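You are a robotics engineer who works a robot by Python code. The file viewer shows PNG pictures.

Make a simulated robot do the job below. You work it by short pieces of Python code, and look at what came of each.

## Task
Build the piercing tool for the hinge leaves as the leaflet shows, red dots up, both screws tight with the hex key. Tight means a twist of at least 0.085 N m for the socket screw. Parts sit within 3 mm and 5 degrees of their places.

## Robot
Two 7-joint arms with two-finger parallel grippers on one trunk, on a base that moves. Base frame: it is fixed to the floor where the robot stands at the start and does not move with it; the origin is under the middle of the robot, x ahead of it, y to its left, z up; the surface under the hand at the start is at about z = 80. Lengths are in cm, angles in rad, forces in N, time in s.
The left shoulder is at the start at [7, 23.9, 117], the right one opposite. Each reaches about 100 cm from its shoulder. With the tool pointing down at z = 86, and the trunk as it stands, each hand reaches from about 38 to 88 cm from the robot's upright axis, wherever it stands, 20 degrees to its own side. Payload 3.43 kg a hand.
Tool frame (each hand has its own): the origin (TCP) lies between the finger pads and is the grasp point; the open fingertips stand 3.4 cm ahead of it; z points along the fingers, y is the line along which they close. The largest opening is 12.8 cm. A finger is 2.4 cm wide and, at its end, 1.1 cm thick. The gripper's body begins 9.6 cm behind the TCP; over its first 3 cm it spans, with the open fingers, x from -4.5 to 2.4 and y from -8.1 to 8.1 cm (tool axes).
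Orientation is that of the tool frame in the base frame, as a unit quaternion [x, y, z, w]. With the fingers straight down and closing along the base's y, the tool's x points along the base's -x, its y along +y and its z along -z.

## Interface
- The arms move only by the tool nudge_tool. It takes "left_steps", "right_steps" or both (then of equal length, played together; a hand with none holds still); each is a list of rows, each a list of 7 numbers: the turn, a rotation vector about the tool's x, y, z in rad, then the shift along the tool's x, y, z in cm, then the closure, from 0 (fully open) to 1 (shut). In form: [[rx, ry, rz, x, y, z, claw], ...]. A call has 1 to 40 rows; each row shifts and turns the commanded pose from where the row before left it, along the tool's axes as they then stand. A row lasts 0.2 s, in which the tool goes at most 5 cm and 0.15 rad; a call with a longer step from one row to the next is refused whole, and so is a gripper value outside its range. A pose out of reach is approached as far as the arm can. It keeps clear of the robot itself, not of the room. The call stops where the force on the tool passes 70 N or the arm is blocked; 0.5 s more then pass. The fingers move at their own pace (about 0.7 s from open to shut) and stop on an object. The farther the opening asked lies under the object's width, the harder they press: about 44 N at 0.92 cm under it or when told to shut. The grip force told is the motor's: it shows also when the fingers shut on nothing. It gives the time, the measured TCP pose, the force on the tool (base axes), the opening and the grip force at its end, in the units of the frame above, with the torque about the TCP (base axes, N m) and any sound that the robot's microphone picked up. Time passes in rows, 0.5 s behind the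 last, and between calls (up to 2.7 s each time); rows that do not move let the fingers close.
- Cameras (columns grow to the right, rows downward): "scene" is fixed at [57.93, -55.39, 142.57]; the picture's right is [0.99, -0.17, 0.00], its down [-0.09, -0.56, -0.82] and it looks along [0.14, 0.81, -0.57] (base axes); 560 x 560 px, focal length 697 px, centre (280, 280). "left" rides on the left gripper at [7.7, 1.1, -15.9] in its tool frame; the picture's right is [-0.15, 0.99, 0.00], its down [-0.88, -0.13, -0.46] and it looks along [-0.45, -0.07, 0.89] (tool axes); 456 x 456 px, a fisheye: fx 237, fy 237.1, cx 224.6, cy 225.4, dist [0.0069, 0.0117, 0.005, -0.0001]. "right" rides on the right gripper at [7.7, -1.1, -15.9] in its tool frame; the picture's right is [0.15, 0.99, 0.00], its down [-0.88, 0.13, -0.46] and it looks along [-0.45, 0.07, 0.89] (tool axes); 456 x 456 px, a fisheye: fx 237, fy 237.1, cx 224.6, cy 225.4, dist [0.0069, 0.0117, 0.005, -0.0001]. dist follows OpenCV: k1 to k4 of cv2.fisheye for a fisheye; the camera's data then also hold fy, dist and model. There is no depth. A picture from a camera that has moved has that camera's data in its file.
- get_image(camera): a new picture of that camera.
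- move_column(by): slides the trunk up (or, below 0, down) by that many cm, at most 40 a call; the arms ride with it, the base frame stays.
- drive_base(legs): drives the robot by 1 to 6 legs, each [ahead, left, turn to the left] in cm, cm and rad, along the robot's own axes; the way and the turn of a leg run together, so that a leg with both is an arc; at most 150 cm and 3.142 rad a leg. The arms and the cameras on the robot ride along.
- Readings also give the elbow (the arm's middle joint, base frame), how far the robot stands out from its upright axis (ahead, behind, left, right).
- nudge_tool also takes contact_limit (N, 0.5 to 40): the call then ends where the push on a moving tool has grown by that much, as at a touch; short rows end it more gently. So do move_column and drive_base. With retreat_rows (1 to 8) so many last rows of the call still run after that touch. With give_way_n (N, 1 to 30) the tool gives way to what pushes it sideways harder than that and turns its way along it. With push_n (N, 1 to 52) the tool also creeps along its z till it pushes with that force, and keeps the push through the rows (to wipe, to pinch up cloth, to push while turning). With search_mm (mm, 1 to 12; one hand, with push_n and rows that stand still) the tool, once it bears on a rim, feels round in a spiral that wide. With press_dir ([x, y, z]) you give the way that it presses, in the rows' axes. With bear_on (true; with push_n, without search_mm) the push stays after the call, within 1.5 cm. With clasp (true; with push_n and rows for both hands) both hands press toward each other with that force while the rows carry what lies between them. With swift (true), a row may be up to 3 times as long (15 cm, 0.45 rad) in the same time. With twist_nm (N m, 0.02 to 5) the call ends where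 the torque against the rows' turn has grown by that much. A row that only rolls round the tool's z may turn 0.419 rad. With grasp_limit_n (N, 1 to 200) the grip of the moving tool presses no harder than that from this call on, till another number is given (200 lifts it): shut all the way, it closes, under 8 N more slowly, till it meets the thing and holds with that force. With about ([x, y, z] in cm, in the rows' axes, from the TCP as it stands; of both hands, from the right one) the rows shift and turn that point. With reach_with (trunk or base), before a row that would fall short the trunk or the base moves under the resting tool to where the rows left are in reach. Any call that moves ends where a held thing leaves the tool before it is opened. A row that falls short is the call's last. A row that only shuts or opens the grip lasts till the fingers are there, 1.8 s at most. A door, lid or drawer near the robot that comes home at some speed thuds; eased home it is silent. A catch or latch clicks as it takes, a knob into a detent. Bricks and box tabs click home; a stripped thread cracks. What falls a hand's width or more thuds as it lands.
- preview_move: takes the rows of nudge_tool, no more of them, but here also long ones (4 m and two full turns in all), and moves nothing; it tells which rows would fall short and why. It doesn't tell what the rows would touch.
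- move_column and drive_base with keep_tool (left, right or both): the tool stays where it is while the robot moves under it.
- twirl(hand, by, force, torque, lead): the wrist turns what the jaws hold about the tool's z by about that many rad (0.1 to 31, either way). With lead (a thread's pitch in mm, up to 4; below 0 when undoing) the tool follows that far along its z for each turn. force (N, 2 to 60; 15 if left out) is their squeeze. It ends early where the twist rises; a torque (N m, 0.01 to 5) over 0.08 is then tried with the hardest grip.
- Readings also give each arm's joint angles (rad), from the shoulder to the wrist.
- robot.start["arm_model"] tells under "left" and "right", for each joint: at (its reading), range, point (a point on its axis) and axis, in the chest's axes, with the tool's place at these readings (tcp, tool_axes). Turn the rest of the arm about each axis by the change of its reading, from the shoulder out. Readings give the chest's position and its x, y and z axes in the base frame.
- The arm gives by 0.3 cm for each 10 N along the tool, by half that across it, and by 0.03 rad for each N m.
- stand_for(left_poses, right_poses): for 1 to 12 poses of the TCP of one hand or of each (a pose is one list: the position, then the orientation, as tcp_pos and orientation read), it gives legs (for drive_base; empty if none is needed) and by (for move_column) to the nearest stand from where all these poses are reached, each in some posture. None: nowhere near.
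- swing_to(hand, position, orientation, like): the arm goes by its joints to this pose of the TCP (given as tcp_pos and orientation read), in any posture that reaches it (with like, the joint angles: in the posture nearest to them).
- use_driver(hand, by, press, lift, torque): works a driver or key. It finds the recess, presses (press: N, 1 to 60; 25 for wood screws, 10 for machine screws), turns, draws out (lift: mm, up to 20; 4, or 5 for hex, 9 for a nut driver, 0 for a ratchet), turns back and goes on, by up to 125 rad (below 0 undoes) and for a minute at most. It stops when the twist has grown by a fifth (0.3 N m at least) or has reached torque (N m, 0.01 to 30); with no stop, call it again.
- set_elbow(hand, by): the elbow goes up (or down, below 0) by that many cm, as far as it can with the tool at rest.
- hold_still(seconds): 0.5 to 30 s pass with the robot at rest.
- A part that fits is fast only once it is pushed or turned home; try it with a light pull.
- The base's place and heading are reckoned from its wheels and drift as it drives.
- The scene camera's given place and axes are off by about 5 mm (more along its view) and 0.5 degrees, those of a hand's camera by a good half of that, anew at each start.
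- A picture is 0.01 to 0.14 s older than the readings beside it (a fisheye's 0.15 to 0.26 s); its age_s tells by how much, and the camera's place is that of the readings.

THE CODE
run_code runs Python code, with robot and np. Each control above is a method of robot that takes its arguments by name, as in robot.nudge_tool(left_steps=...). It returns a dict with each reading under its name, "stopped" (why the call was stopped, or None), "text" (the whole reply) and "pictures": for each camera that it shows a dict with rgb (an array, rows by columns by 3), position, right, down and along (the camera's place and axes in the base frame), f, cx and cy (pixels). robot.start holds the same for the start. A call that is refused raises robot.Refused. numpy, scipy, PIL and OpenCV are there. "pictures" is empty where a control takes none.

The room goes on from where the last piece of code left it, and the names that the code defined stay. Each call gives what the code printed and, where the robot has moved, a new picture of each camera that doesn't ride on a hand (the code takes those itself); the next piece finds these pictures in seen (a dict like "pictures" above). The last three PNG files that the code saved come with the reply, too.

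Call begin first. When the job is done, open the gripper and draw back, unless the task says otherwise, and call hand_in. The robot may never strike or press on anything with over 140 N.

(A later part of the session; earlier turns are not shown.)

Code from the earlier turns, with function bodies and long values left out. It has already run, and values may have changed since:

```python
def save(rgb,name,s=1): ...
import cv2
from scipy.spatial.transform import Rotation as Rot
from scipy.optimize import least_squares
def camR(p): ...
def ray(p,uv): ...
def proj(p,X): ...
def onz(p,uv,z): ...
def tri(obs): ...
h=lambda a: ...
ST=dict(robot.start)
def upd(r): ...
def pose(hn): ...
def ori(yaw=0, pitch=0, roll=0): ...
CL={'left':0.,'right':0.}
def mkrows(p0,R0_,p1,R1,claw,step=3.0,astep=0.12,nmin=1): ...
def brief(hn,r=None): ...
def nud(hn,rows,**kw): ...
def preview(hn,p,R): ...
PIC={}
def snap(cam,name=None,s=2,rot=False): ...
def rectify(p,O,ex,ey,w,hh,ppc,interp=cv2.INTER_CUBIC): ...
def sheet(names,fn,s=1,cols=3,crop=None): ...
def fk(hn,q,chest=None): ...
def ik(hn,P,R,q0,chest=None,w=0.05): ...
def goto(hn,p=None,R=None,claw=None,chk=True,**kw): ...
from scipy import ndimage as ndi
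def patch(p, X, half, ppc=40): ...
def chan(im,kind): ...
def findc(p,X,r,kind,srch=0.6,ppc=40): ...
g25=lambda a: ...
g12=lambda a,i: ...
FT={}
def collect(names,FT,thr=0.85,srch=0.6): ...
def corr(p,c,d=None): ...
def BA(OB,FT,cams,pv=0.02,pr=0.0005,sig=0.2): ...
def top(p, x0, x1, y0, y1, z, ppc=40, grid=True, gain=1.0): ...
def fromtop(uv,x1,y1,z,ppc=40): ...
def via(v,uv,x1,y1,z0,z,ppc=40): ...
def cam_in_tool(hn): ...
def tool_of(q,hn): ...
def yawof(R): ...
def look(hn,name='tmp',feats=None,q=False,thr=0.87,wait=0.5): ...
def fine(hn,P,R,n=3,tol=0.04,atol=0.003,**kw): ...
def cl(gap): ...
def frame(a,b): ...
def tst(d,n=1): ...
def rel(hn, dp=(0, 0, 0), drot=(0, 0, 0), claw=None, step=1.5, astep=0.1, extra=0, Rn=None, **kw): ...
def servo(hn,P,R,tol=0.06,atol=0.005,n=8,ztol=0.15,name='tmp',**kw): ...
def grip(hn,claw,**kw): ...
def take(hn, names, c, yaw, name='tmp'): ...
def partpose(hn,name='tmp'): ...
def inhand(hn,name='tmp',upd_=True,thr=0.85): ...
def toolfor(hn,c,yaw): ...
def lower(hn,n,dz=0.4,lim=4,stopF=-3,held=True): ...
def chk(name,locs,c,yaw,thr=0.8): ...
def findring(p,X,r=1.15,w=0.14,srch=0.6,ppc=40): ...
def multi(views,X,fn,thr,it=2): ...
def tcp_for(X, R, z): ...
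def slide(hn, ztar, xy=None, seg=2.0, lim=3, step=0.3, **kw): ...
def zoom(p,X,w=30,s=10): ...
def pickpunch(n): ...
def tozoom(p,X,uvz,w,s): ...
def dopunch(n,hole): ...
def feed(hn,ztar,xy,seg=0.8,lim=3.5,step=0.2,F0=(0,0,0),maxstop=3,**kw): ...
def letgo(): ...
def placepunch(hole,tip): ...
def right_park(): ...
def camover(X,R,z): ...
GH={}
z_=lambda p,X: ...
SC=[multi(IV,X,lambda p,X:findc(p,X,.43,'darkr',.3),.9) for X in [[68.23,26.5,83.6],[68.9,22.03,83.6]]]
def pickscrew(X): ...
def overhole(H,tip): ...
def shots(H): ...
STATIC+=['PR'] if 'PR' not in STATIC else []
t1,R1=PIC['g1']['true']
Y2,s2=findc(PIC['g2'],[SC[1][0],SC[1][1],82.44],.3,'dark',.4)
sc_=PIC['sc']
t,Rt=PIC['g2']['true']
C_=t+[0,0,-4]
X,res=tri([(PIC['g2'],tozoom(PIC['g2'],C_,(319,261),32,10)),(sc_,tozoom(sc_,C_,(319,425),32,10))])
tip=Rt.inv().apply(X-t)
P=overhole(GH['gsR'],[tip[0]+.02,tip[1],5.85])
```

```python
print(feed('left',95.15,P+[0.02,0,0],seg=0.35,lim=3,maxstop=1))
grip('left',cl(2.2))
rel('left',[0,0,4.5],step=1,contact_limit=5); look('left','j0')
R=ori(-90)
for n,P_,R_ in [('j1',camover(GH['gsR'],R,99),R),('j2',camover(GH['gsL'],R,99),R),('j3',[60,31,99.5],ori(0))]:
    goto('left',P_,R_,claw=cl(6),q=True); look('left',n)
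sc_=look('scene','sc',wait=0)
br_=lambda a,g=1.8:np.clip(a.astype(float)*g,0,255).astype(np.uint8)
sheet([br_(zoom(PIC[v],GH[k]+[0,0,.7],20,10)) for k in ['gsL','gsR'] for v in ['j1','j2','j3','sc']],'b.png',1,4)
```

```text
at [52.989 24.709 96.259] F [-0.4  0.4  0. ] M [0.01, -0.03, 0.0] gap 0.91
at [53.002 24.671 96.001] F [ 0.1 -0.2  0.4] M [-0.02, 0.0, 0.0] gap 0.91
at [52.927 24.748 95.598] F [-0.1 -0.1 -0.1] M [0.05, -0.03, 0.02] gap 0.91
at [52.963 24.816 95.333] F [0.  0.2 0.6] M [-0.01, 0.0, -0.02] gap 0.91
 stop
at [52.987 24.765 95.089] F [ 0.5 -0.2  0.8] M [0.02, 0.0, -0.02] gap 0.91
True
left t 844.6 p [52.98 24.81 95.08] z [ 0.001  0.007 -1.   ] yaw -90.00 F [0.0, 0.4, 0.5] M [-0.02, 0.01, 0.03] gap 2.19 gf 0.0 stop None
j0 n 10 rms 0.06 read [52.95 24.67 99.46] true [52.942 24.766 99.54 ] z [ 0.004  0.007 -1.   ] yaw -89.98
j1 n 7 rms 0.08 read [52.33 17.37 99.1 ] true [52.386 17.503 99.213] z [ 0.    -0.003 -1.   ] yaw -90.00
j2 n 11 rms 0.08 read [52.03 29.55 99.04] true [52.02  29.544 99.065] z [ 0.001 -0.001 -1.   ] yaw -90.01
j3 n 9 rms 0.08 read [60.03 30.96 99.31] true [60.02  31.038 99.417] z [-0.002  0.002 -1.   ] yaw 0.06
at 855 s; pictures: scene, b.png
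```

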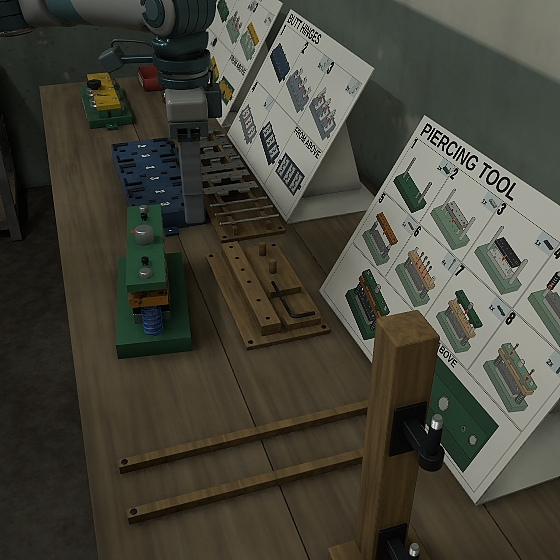

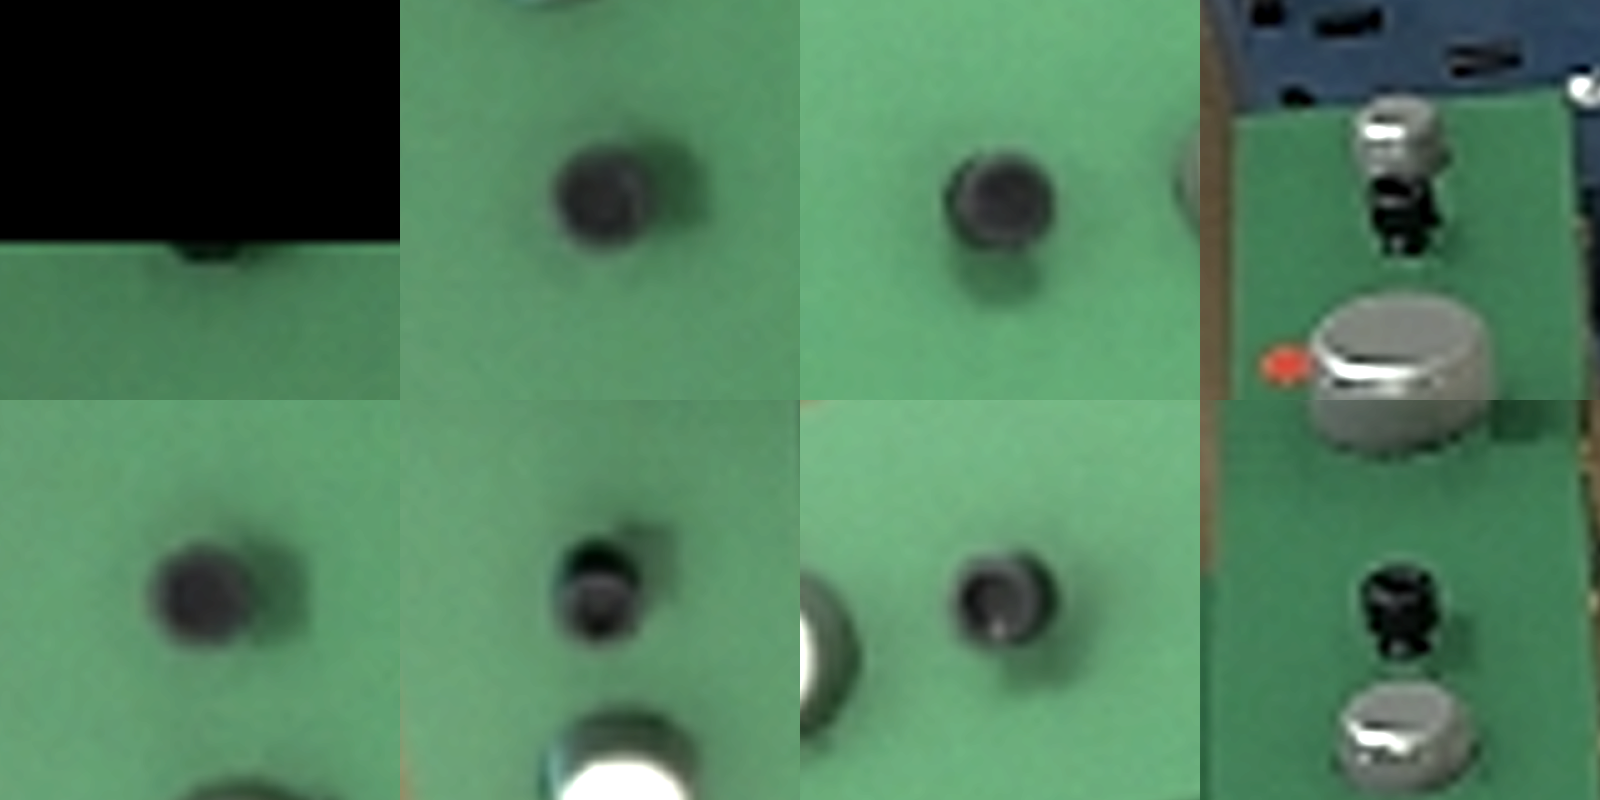

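```python
def tp(v,uv): return (PIC[v],proj(PIC[v],fromtop(uv,76,32,83.6,60)))
ktip,r1_=tri([tp('i0',(67,307)),tp('i1',(83,304)),tp('i2',(40,305)),tp('i4',(100,318))])
kspot,r2_=tri([tp('i0',(328,266)),tp('i1',(346,263)),tp('i2',(305,265)),tp('i4',(361,275))])
print(ktip,r1_,kspot,r2_)
save(np.hstack([top(PIC[v],69,77,20,33,81.95,ppc=60,gain=2.2) for v in ['i0','i1']]),'t1.png')
q0=np.array(ST['left_joint angles'])
for a in [-30,-40,-45]:
    R=ori(-81.5,a); P=np.array([71.5,26.5,82])-R.apply([0,0,3]); q,er,mg=ik('left',P,R,q0); print(a,q,round(er,2),round(mg,2),fk('left',q)[2][[3,5]].ravel())
    R=ori(-81.5,90+a); P=np.array([67.5,31.4,85.2])-R.apply([0,0,3]); q,er,mg=ik('left',P,R,q0); print(90+a,q,round(er,2),round(mg,2),fk('left',q)[2][[3,5]].ravel())
```

```text
[71.051 31.192 82.281] [array([ 0. , -0.4]), array([-0.1,  0.1]), array([-0.3,  0.1]), array([-0.3,  0. ])] [71.767 26.537 82.362] [array([0.1, 0. ]), array([-0.1, -0.1]), array([-0.,  0.]), array([-0.1, -0. ])]
-30 [ 1.537  0.313 -1.885  1.119  1.387 -1.695 -0.602] 0.0 0.31 [ 48.546  34.014 114.841  73.462  13.351 105.04 ]
60 [ 0.858  0.882 -0.795  1.177  2.139 -1.335 -1.436] 0.0 0.67 [ 30.328  55.404 100.052  64.091  54.187  98.495]
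-40 [ 1.523  0.206 -1.968  1.013  1.352 -1.776 -0.606] 0.0 0.23 [ 49.334  29.588 113.981  74.024   9.594 102.382]
50 [ 0.983  0.929 -0.971  1.27   2.053 -1.279 -1.316] 0.0 0.73 [ 31.044  56.494 103.415  64.484  51.557 102.294]
-45 [ 1.509  0.151 -2.01   0.949  1.334 -1.815 -0.618] 0.0 0.19 [ 49.521  27.314 113.232  74.276   7.901 100.814]
45 [ 1.05   0.94  -1.055  1.311  2.    -1.264 -1.249] 0.0 0.74 [ 31.583  56.721 104.996  64.716  50.007 104.005]
at 855 s; pictures: t1.png
```

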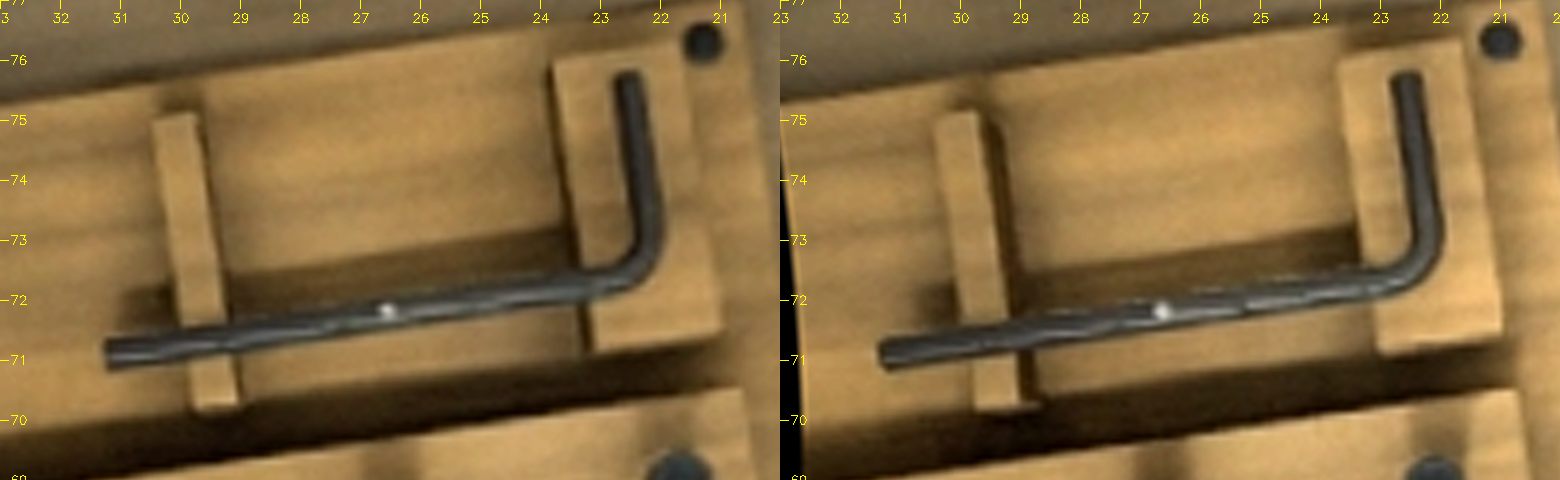

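```python
KY=8.45; kd=Rot.from_euler('z',KY,degrees=True).apply([0,1,0])
KTIP=np.array([71.07,31.2,82.15]); KG=KTIP-kd*4.95
RK1=ori(KY-90,-40); PK1=KG-RK1.apply([0,-0.07,2.93]); print(KG,PK1)
goto('left',[68,26,100],ori(-81.5),claw=cl(1.3),q=True)
goto('left',PK1+[0,0,9],RK1)
goto('left',PK1+[0,0,3],RK1,step=1.5)
p=servo('left',PK1+[0,0,2.3],RK1,tol=0.06,atol=0.005); print([o[1] for o in p['ob']])
print(ST['left_joint angles'])
save(br_(p['rgb'],1.3),'a.png',2)
```

```text
[71.797 26.304 82.15 ] [72.143 24.451 84.395]
left t 860.1 p [72.22 24.26 93.41] z [-0.092  0.638 -0.765] yaw -81.34 F [-0.9, -0.1, 0.1] M [0.01, -0.05, 0.0] gap 1.3 gf 0.1 stop None
left t 861.5 p [71.98 24.54 87.35] z [-0.095  0.635 -0.766] yaw -81.94 F [0.2, 0.9, -1.3] M [0.01, 0.0, 0.0] gap 1.3 gf 0.0 stop None
servo 7 n 7 true [72.156 24.48  86.711] err [-0.013 -0.029 -0.017] aerr [ 0.003  0.003 -0.002]
['rk1', 'rk3', 'Gr4', 'ru1', 'ru2', 'ru3', 'ru4']
[1.573, 0.222, -1.977, 1.061, 1.386, -1.796, -0.59]
at 870 s; pictures: scene, a.png
```

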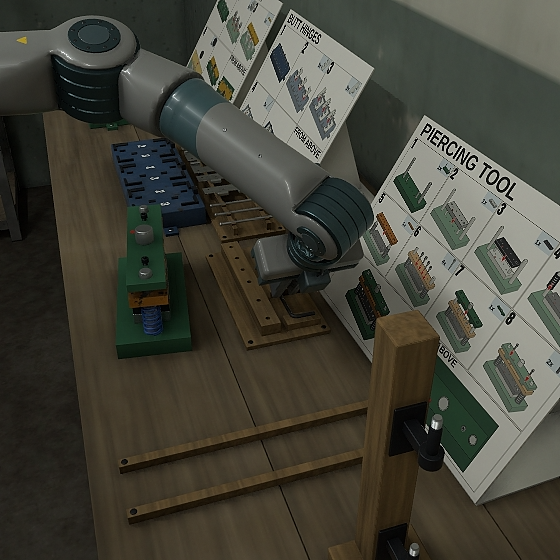

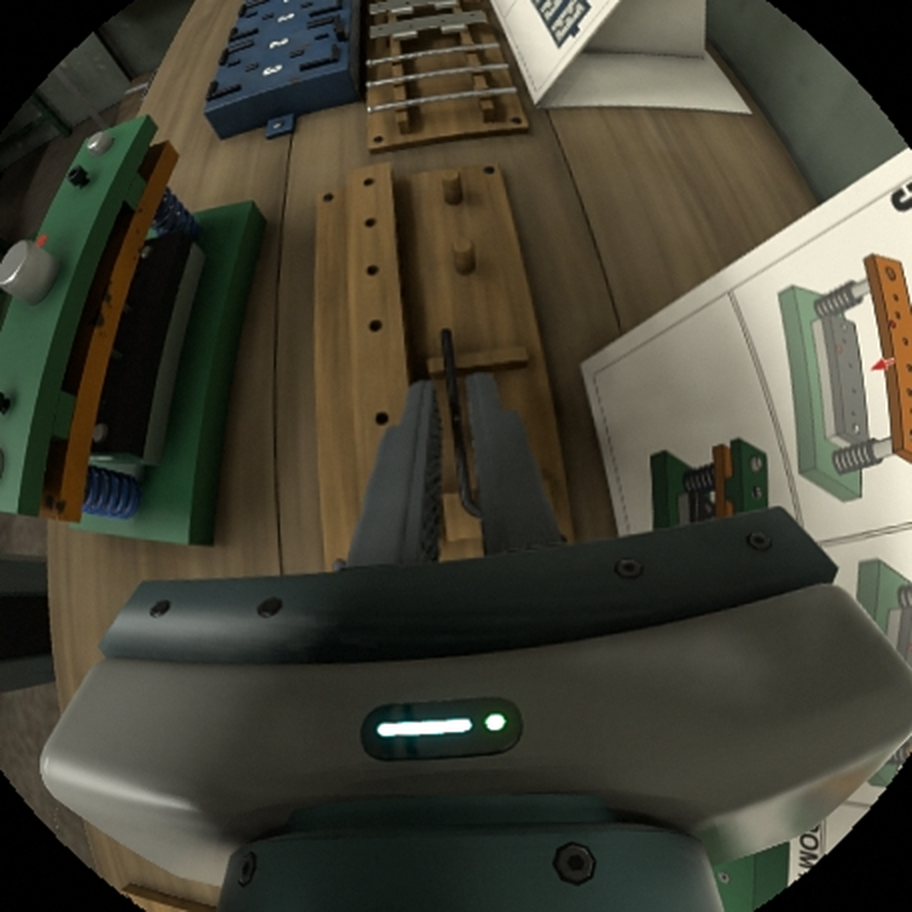

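```python
r=rel('left',[0,0,-2.2],step=0.4,contact_limit=3); brief('left'); assert not r['stopped']
p=servo('left',PK1,RK1,tol=0.05,atol=0.007,ztol=0.08,name='k0',n=4)
grip('left',cl(0.85),grasp_limit_n=200)
grip('left',1.0)
look('left','k1')
rel('left',[0,0,2],step=0.4); brief('left')
rel('left',[0,0,3],step=1); look('left','k2'); brief('left')
sc_=look('scene','sc',wait=0)
t=PIC['k2']['true'][0]
sheet([br_(zoom(PIC['k0'],KG,70,4)),br_(zoom(PIC['k1'],KG,70,4)),br_(zoom(PIC['k2'],KG+[0,0,5],70,4))],'b.png',1,3)
```

```text
left t 872.1 p [72.13 24.7  84.61] z [-0.098  0.636 -0.765] yaw -81.28 F [-0.3, -0.4, -0.2] M [0.01, 0.02, 0.01] gap 1.3 gf 0.1 stop None
servo 1 n 8 true [72.152 24.449 84.391] err [-0.009  0.002  0.004] aerr [-0.003 -0.001 -0.002]
left t 874.5 p [72.16 24.63 84.31] z [-0.098  0.638 -0.764] yaw -81.47 F [-0.6, -0.6, 0.5] M [-0.03, -0.02, 0.0] gap 0.75 gf 0.0 stop None
left t 875.5 p [72.11 24.67 84.32] z [-0.098  0.638 -0.764] yaw -81.47 F [0.1, -0.8, -0.5] M [0.01, 0.01, -0.05] gap 0.42 gf 44.3 stop None
k1 n 9 rms 0.14 read [72.11 24.67 84.31] true [72.145 24.506 84.435] z [-0.099  0.638 -0.763] yaw -81.41
left t 877.4 p [72.16 24.5  86.23] z [-0.1    0.638 -0.763] yaw -81.30 F [0.3, -0.7, 0.2] M [0.03, -0.02, 0.0] gap 0.42 gf 43.8 stop None
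k2 n 10 rms 0.13 read [71.91 24.42 89.38] true [72.116 24.44  89.46 ] z [-0.098  0.638 -0.763] yaw -81.42
left t 878.9 p [71.91 24.42 89.38] z [-0.099  0.639 -0.762] yaw -81.33 F [-0.3, 0.0, 0.1] M [-0.02, -0.04, 0.0] gap 0.42 gf 44.2 stop None
at 879 s; pictures: scene, b.png
```

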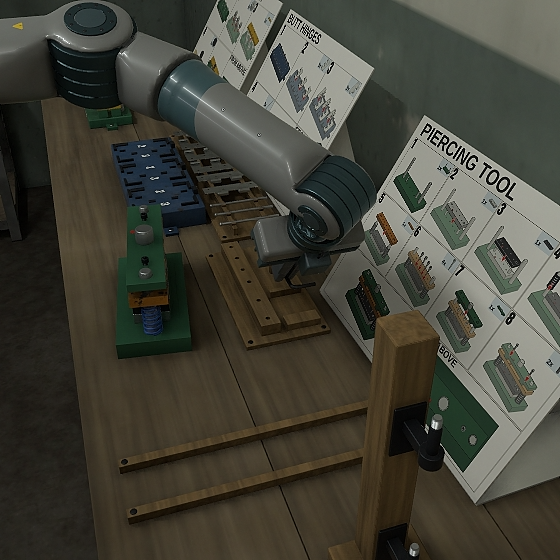

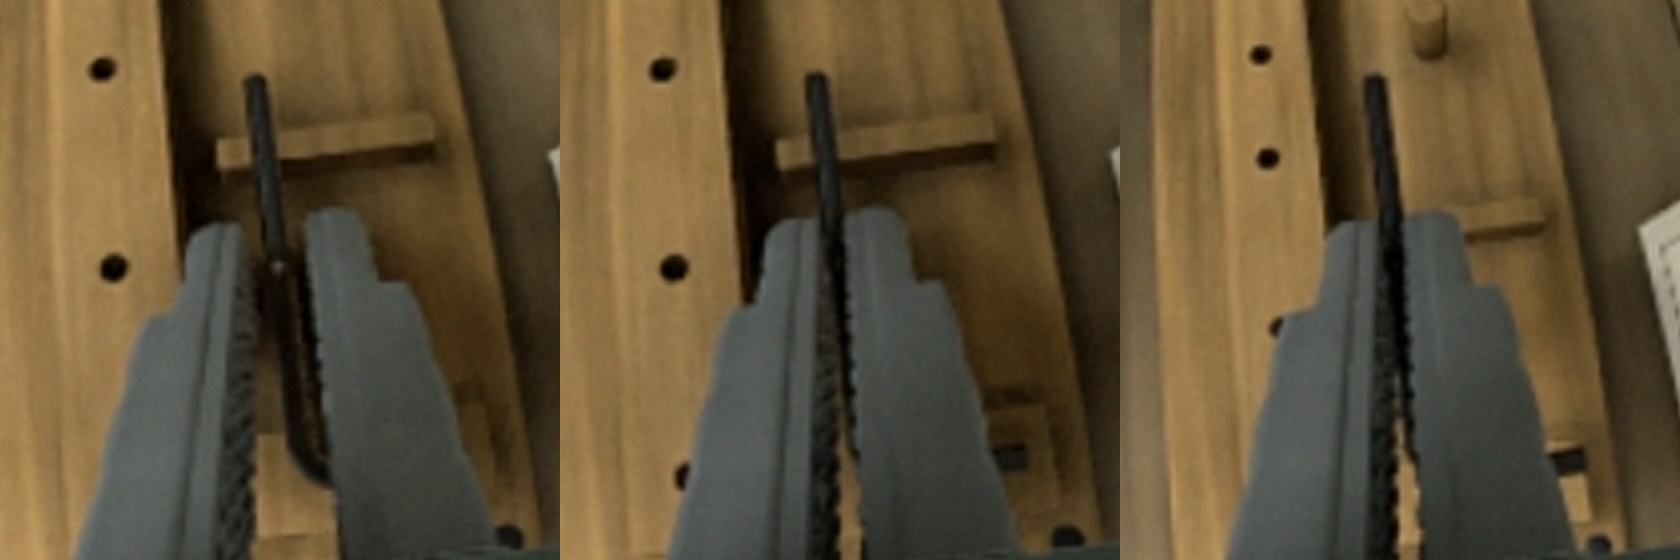

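```python
t1,R1=PIC['k1']['true']; ktip1=R1.inv().apply(KTIP-t1); kdir1=R1.inv().apply(kd); print(ktip1,kdir1)
FT['rs1']=[np.array([68.21,26.50,82.44]),.3,'dark']; FT['rs2']=[np.array([68.88,22.03,82.44]),.3,'dark']
for n in ['rs1','rs2']:
    print(n,findc(PIC['k2'],FT[n][0],.3,'dark',.3),findc(PIC['j1'],FT[n][0],.3,'dark',.3),findc(PIC['j3'],FT[n][0],.3,'dark',.3))
STATIC+=['rs1','rs2']
RK2=Rot.from_rotvec(Rot.from_euler('z',KY,degrees=True).apply([-np.pi/2,0,0]))*R1; print(RK2.apply(kdir1))
HK=FT['rs1'][0].copy()
PK2=HK+[0,0,0.3]-RK2.apply(ktip1); print(PK2)
rel('left',[0,0,9],step=1.5)
goto('left',[70,27,100],ori(KY-90,0))
goto('left',PK2+[0,0,9],RK2)
goto('left',PK2+[0,0,2],RK2,step=1.5)
p=servo('left',PK2+[0,0,1],RK2,tol=0.08,atol=0.005,name='k3'); print([o[1] for o in p['ob']])
sc_=look('scene','sc',wait=0)
save(br_(p['rgb'],1.3),'a.png',2)
t,Rt=p['true']; C_=t+Rt.apply(ktip1)
sheet([br_(zoom(p,C_,30,10)),br_(zoom(sc_,C_,30,10))],'b.png',1,2)
```

```text
[ 3.699 -0.056  6.124] [0.763 0.003 0.646]
rs1 (array([68.101, 26.524, 82.44 ]), 0.7191565036773682) (array([68.25 , 26.484, 82.44 ]), 0.9886536002159119) (array([68.223, 26.467, 82.44 ]), 0.9749839901924133)
rs2 (array([68.659, 22.288, 82.44 ]), 0.1224076896905899) (array([68.927, 22.03 , 82.44 ]), 0.9882209300994873) (array([68.787, 22.088, 82.44 ]), 0.6151250004768372)
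[-0. -0. -1.]
[67.953 28.772 89.519]
left t 882.4 p [ 70.09  26.88 100.05] z [ 0.006 -0.002 -1.   ] yaw -81.81 F [-1.1, 0.5, -0.1] M [0.02, 0.02, 0.02] gap 0.42 gf 44.0 stop None
left t 885.1 p [68.09 28.93 98.54] z [ 0.111 -0.756 -0.645] yaw -81.27 F [-0.3, 0.5, -0.1] M [0.02, 0.0, -0.03] gap 0.42 gf 44.1 stop None
left t 886.6 p [68.   28.4  91.45] z [ 0.108 -0.752 -0.65 ] yaw -81.87 F [-0.1, -0.9, -1.0] M [0.0, -0.01, -0.02] gap 0.42 gf 43.6 stop None
servo 3 n 5 true [67.986 28.788 90.474] err [-0.033 -0.016  0.046] aerr [0.003 0.001 0.004]
['rk2', 'ru2', 'ru3', 'ru4', 'rs1']
at 890 s; pictures: scene, a.png, b.png
```

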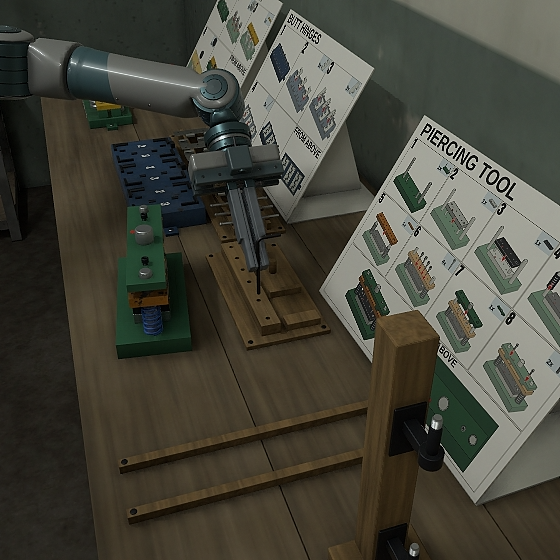

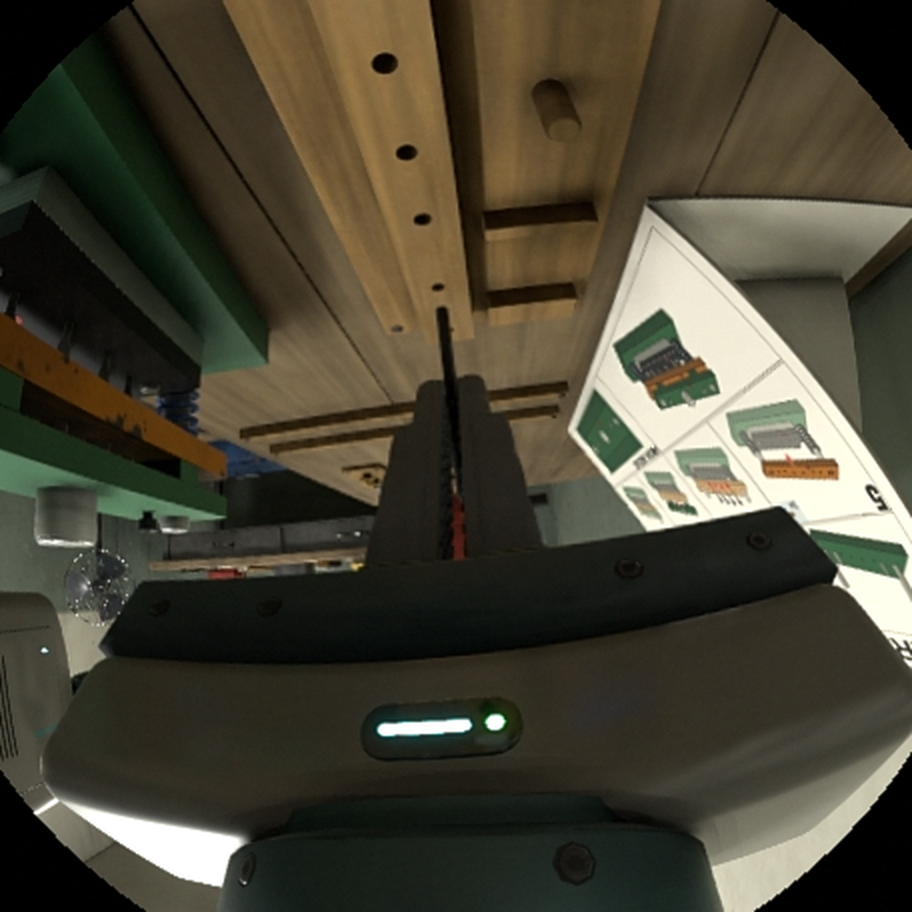

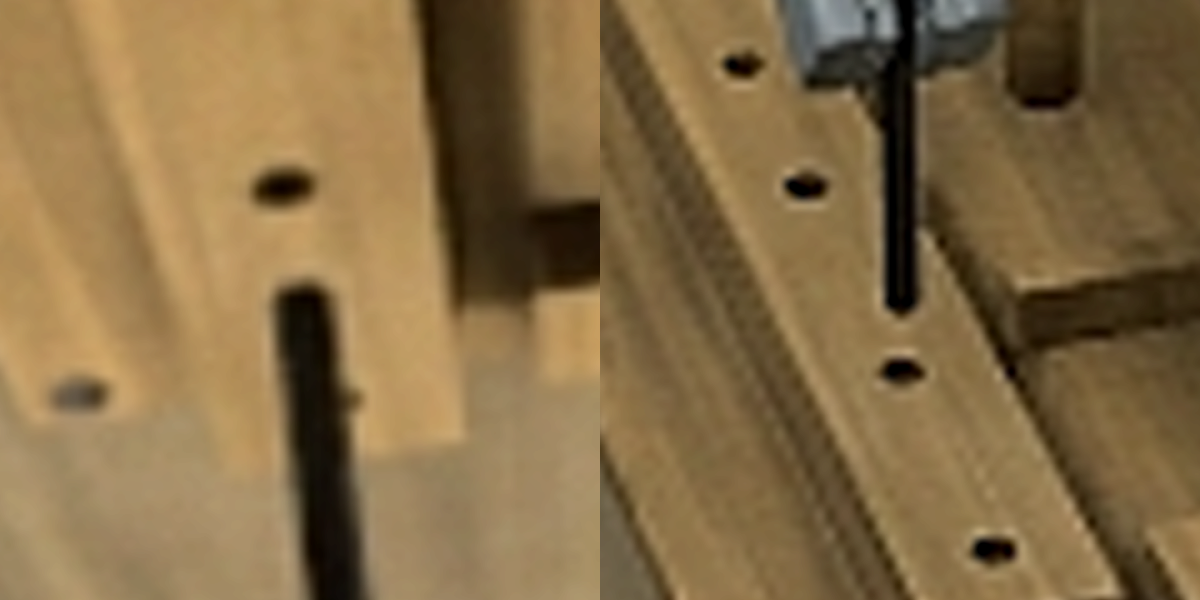

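```python
STATIC.remove('rs1'); STATIC.remove('rs2')
PK2=np.array([68.23,26.49,82.74])-RK2.apply(ktip1)
p=servo('left',PK2,RK2,tol=0.035,atol=0.006,name='g3',n=10,ztol=0.1)
print(feed('left',PK2[2]-2.0,PK2,seg=0.45,lim=3,maxstop=1)); shots(HK)
```

```text
servo 3 n 3 true [67.988 28.755 89.541] err [-0.015  0.007 -0.022] aerr [0.002 0.    0.004]
at [67.991 28.75  89.532] F [-0.3  0.4  0.3] M [-0.02, 0.0, 0.04] gap 0.42
at [67.909 28.84  89.127] F [ 1.1  0.7 -1.5] M [-0.02, 0.0, 0.0] gap 0.42
at [67.988 28.829 88.616] F [ 0.1  0.1 -0.4] M [0.02, 0.0, -0.01] gap 0.42
at [67.914 28.797 88.153] F [0.1 0.  0. ] M [0.0, -0.01, 0.02] gap 0.42
at [67.994 28.733 87.765] F [ 0.4  0.6 -1.1] M [0.06, -0.05, 0.04] gap 0.42
at [68.002 28.759 87.529] F [ 0.  -0.4  0. ] M [0.01, 0.01, 0.02] gap 0.42
True
at 903 s; pictures: scene, b.png
```

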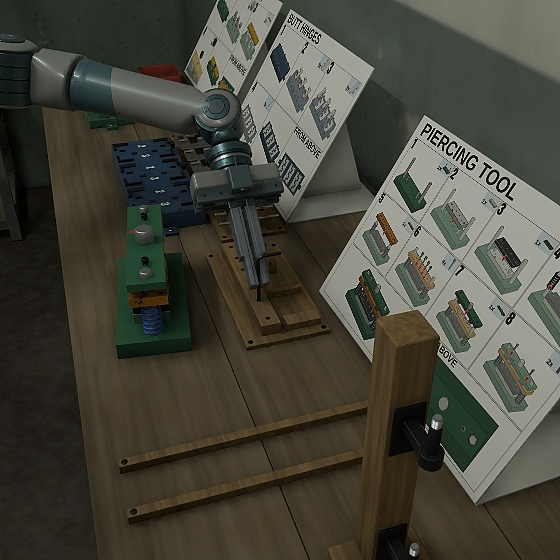

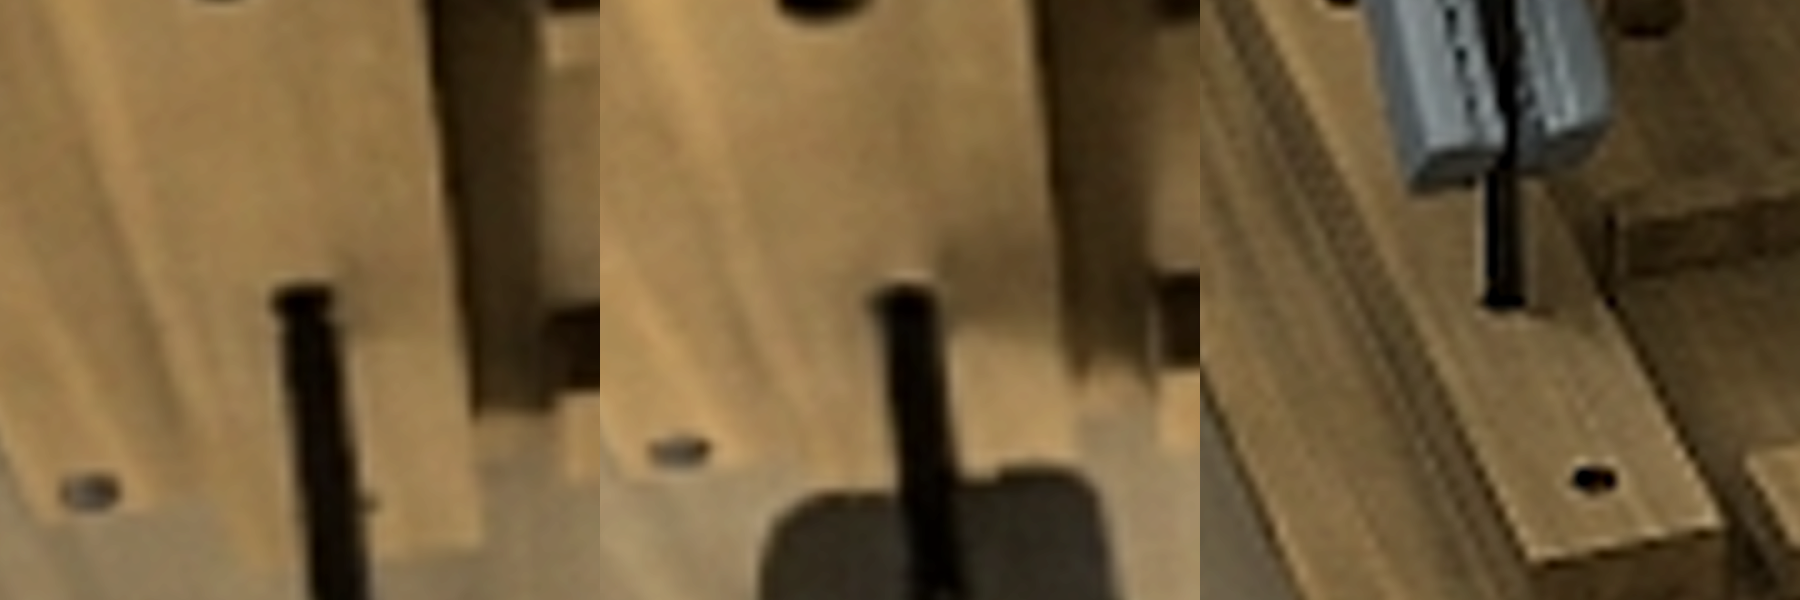

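```python
r=rel('left',[0,0,-0.3],step=0.1,contact_limit=2.5,extra=2); p=look('left','k4'); print(r['stopped'], p['true'][0]+p['true'][1].apply(ktip1))
K4=p['true']
grip('left',cl(1.0)); grip('left',cl(2.2))
r=nud('left',[[0,0,0,0,0,-0.7,CL['left']]]*7,contact_limit=4); brief('left')
look('left','k5')
rel('left',[0,0,9],step=2)
goto('left',[68,28,101],ori(KY-90,0),claw=cl(5))
goto('left',[68.5,26.6,96],ori(KY,0)); look('left','k6')
sc_=look('scene','sc',wait=0)
C_=HK+[1,0,3.5]
sheet([br_(zoom(PIC['k5'],C_,75,4)),br_(zoom(PIC['k6'],C_,75,4)),br_(zoom(sc_,C_,50,6))],'b.png',1,3)
```

```text
k4 n 4 rms 0.08 read [67.95 28.59 87.51] true [68.028 28.756 87.465] z [ 0.105 -0.759 -0.642] yaw -81.90
stopped in row 4 (left hand): the force on the tool changed by as much as was asked; the commanded pose now lies on the row's line, as far along as the tool got [68.268 26.45  80.697]
left t 905.8 p [67.95 28.62 87.5 ] z [ 0.109 -0.759 -0.642] yaw -81.69 F [-0.1, 1.3, 1.0] M [0.0, -0.05, 0.04] gap 0.91 gf 0.0 stop None
left t 906.8 p [67.96 28.64 87.5 ] z [ 0.106 -0.759 -0.642] yaw -81.75 F [-1.3, -0.4, 0.4] M [0.0, 0.0, 0.02] gap 2.21 gf 0.1 stop None
left t 909.5 p [67.63 32.39 90.69] z [ 0.106 -0.759 -0.642] yaw -81.75 F [0.0, 0.3, -0.3] M [0.01, 0.0, 0.01] gap 2.21 gf 0.1 stop None
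k5 n 5 rms 0.11 read [67.62 32.37 90.67] true [67.599 32.49  90.664] z [ 0.105 -0.759 -0.643] yaw -81.87
left t 913.6 p [ 68.03  27.81 100.96] z [-0.     0.003 -1.   ] yaw -81.56 F [0.2, -0.6, -0.3] M [0.0, 0.01, -0.01] gap 5.01 gf 0.0 stop None
left t 917.0 p [68.38 26.56 96.1 ] z [-0.002  0.002 -1.   ] yaw 8.26 F [0.2, 0.2, -0.3] M [0.0, 0.0, 0.03] gap 5.01 gf 0.1 stop None
k6 n 11 rms 0.14 read [68.4  26.54 96.13] true [68.437 26.641 96.212] z [-0.     0.001 -1.   ] yaw 8.09
at 918 s; pictures: scene, b.png
```

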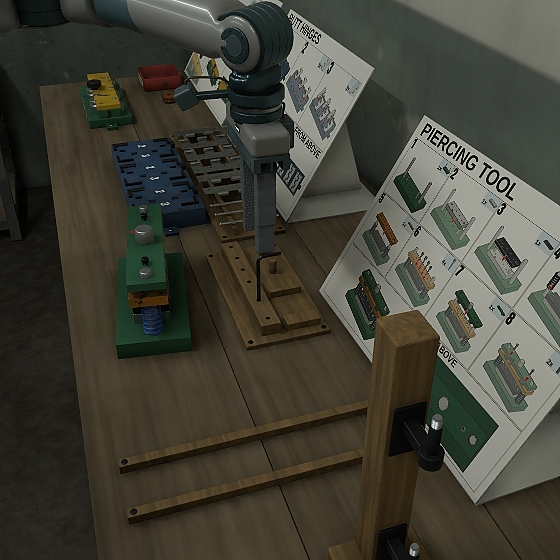

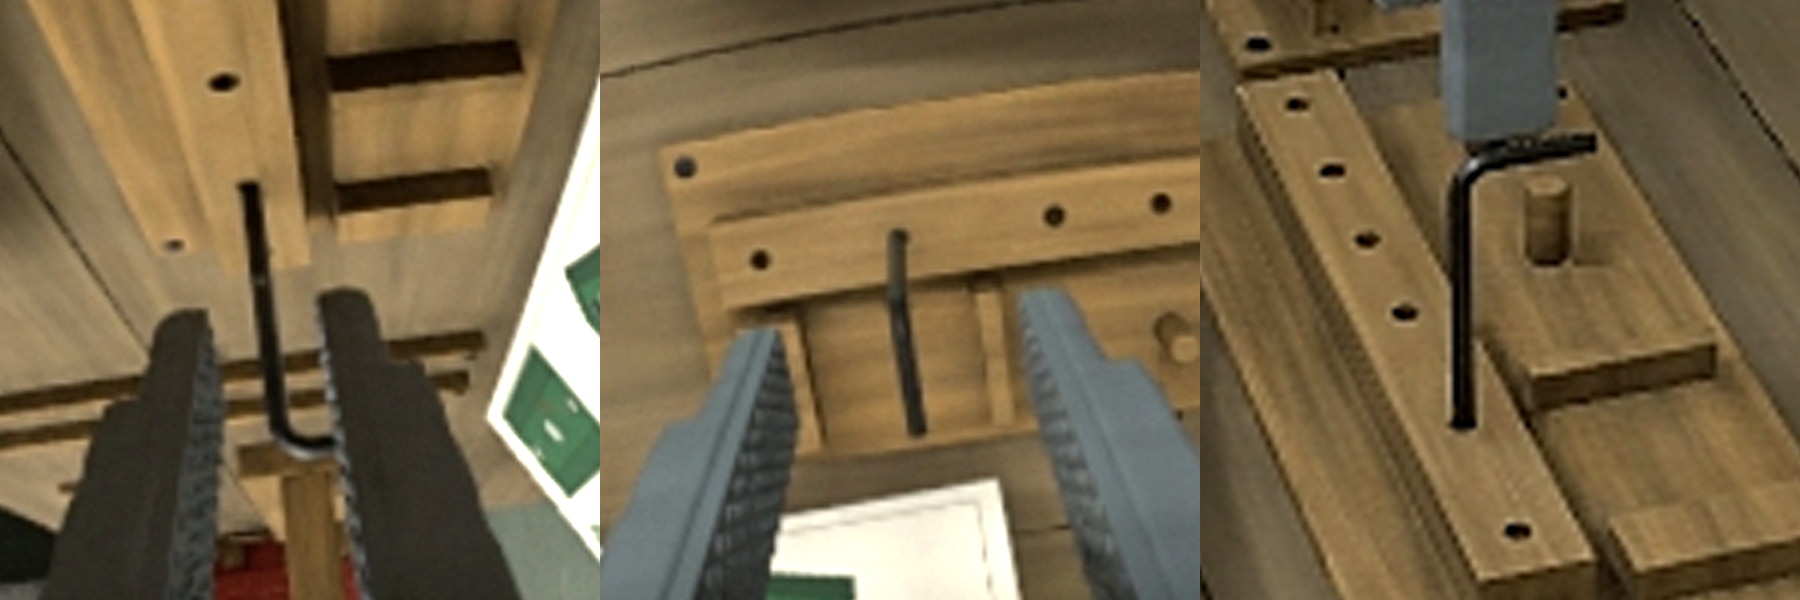

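```python
def keypts(L=9.25,S=3.4,r=1.0):
    a=[(0,0,z) for z in np.arange(0.1,L-r,.2)]+[(r-r*np.cos(t),0,L-r+r*np.sin(t)) for t in np.linspace(0,np.pi/2,8)]+[(x,0,L) for x in np.arange(r+.2,S-.1,.2)]
    return np.array(a)
KP=keypts()
def bandoff(p,Xs,rad=0.22,ch=0,rng=3.0):
    # offset (px) of the dark band across the projected line
    uv=proj(p,Xs); tg=np.gradient(uv,axis=0); ln=np.linalg.norm(tg,axis=1); n=np.stack([-tg[:,1],tg[:,0]],1)/np.maximum(ln,1e-6)[:,None]
    w=rad*p['f']/np.linalg.norm(Xs-p['position'],axis=1); im=p['rgb'][...,ch].astype(float); out=[]
    for i in range(len(Xs)):
        s=np.arange(-rng-w[i]-2.5,rng+w[i]+2.5,.1); pts=uv[i]+s[:,None]*n[i]
        pr=ndi.map_coordinates(im,[pts[:,1],pts[:,0]],order=1); g=ndi.gaussian_filter1d(pr,5,order=1)*10
        o=np.arange(-rng,rng,.05); l=-np.interp(o-w[i],s,g); r=np.interp(o+w[i],s,g); sc=np.sqrt(np.maximum(l,0)*np.maximum(r,0)); k=sc.argmax()
        out.append((o[k],sc[k]))
    out=np.array(out); return uv+out[:,:1]*n,n,out[:,1]
def fitkey(views,tip,R,sel,prior=(.1,.1,.1,.1,.1,.3),it=4,minsc=5):
    for k in range(it):
        obs=[]
        for v in views:
            idx=np.where(sel[v](KP))[0]; u,n,sc=bandoff(PIC[v],tip+R.apply(KP[idx]),rng=4 if k<2 else 1.5); m=sc>minsc; obs.append((v,idx[m],u[m],n[m]))
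        def f(d,det=False):
            r=[((proj(PIC[v],tip+d[:3]+(Rot.from_rotvec(d[3:])*R).apply(KP[i]))-u)*n).sum(1)/0.3 for v,i,u,n in obs]
            return r if det else np.r_[np.concatenate(r),d/np.array(prior)]
        s=least_squares(f,np.zeros(6),loss='cauchy'); rr=f(s.x,True); tip=tip+s.x[:3];R=Rot.from_rotvec(s.x[3:])*R
    print('tip',tip,'axis',R.apply([0,0,1]),'short',R.apply([1,0,0]),[(v,len(r),round(float(np.median(abs(r))*.3),2)) for v,r in zip(views,rr)])
    return tip,R
def overlay(v,pts,C_,w,s,g=1.8):
    im=br_(zoom(PIC[v],C_,w,s),g).copy(); uv=(proj(PIC[v],pts)-proj(PIC[v],C_))*s+w*s
    for u in uv: cv2.circle(im,(int(round(u[0])),int(round(u[1]))),1,(0,255,0),-1)
    return im
goto('left',[67,21,96],ori(-80),claw=cl(8)); look('left','k7')
sel={'k5':lambda P:(P[:,2]>2.2)&(P[:,0]<1.3),'k6':lambda P:P[:,2]>2.5,'k7':lambda P:P[:,2]>2.5,'sc':lambda P:(P[:,2]>2.2)&(P[:,0]<0.3)}
kt,kR=fitkey(['k5','k6','k7','sc'],np.array([68.2,26.5,80.65]),Rot.from_euler('z',KY,degrees=True)*Rot.from_euler('y',2.5,degrees=True),sel)
pts=kt+kR.apply(KP)
sheet([overlay(v,pts,C_,w,s) for v,w,s in [('k5',75,4),('k6',75,4),('k7',75,4),('sc',50,6)]],'b.png',1,2)
```

```text
left t 921.4 p [67.04 21.05 95.83] z [-0.     0.003 -1.   ] yaw -79.70 F [-0.1, -0.1, -0.3] M [0.02, -0.05, 0.01] gap 8.0 gf 0.1 stop None
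k7 n 10 rms 0.11 read [67.08 21.08 95.83] true [67.129 21.197 96.093] z [ 0.003  0.002 -1.   ] yaw -79.78
tip [68.266 26.455 80.557] axis [-0.    -0.002  1.   ] short [0.989 0.145 0.001] [('k5', 39, 0.12), ('k6', 46, 0.09), ('k7', 45, 0.1), ('sc', 34, 0.1)]
at 922 s; pictures: scene, b.png
```

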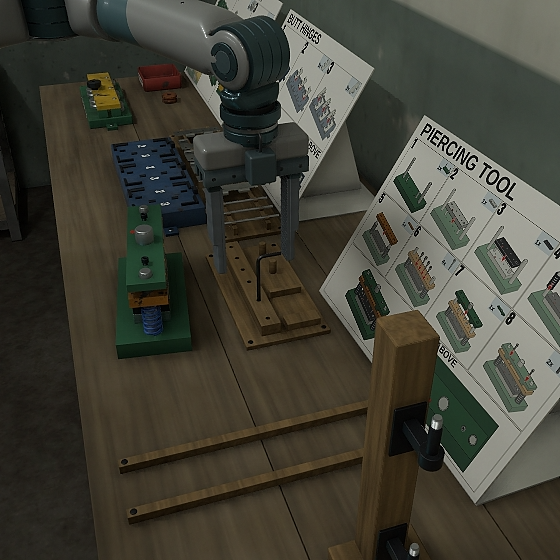

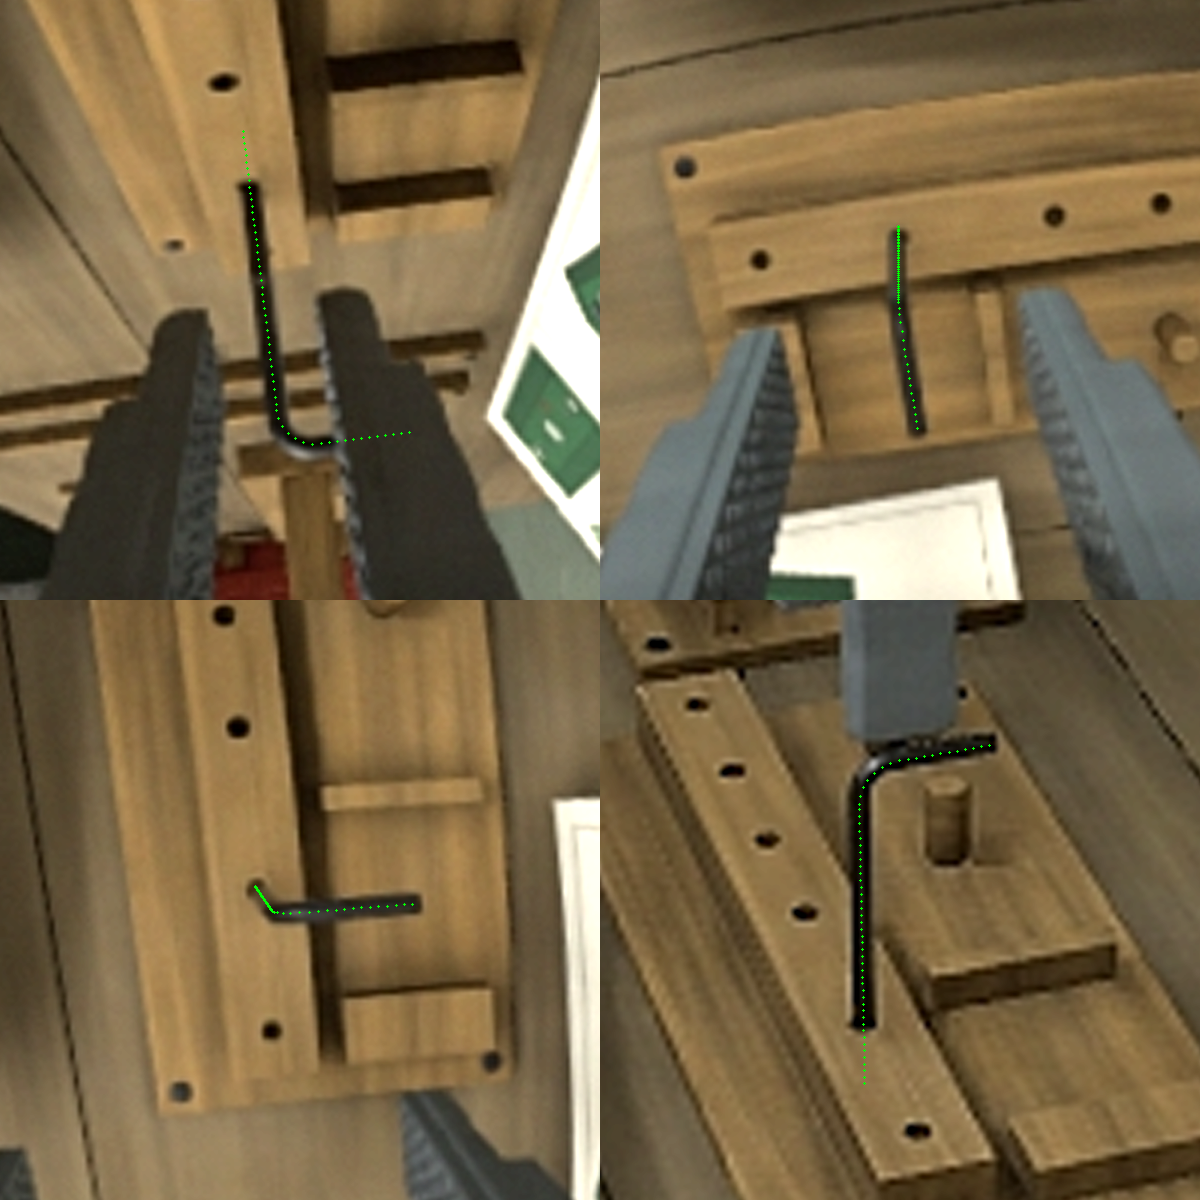

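```python
kyaw=np.degrees(np.arctan2(*kR.apply([1,0,0])[[1,0]])); print(kyaw)
RK3=ori(kyaw); PK3=np.array([68.266,26.445,89.55])-RK3.apply([0,-0.07,0])
goto('left',PK3+[0,0,7],RK3,claw=cl(1.6))
servo('left',PK3+[0,0,5],RK3,tol=0.06,atol=0.003,n=10)
r=rel('left',[0,0,-5],step=0.5,contact_limit=3); assert not r['stopped']
p=servo('left',PK3,RK3,tol=0.035,atol=0.004,n=12,name='k8')
grip('left',cl(0.85))
look('left','k8b')
grip('left',1.0)
look('left','k9')
t1,R1=PIC['k9']['true']; print('tip in tool',R1.inv().apply(np.array([68.266,26.455,80.6])-t1))
sc_=look('scene','sc',wait=0)
sheet([br_(zoom(PIC['k8'],C_,60,5)),br_(zoom(PIC['k9'],C_,60,5)),br_(zoom(sc_,C_,50,6))],'b.png',1,3)
```

```text
8.344452228685427
left t 925.0 p [68.36 26.61 96.84] z [ 0.001 -0.008 -1.   ] yaw 7.91 F [-0.3, -0.1, -0.4] M [0.0, 0.01, 0.02] gap 1.59 gf 0.0 stop None
servo 10 n 11 true [68.202 26.46  94.515] err [0.054 0.054 0.035] aerr [ 0.003 -0.004 -0.   ]
servo 11 n 9 true [68.281 26.537 89.517] err [-0.025 -0.023  0.033] aerr [ 0.001  0.002 -0.002]
left t 950.4 p [68.18 26.43 89.57] z [ 0.    -0.002 -1.   ] yaw 8.49 F [0.0, 0.2, 0.4] M [0.01, 0.01, -0.01] gap 0.77 gf 0.0 stop None
k8b n 10 rms 0.13 read [68.17 26.43 89.57] true [68.279 26.497 89.542] z [ 0.002 -0.001 -1.   ] yaw 8.45
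left t 951.9 p [68.18 26.46 89.57] z [-0.002 -0.002 -1.   ] yaw 8.60 F [0.3, 0.3, 0.1] M [-0.02, 0.06, 0.02] gap 0.46 gf 43.9 stop None
k9 n 10 rms 0.12 read [68.18 26.45 89.58] true [68.299 26.529 89.546] z [-0.    -0.001 -1.   ] yaw 8.46
tip in tool [ 0.039 -0.061  8.947]
at 952 s; pictures: scene, b.png
```

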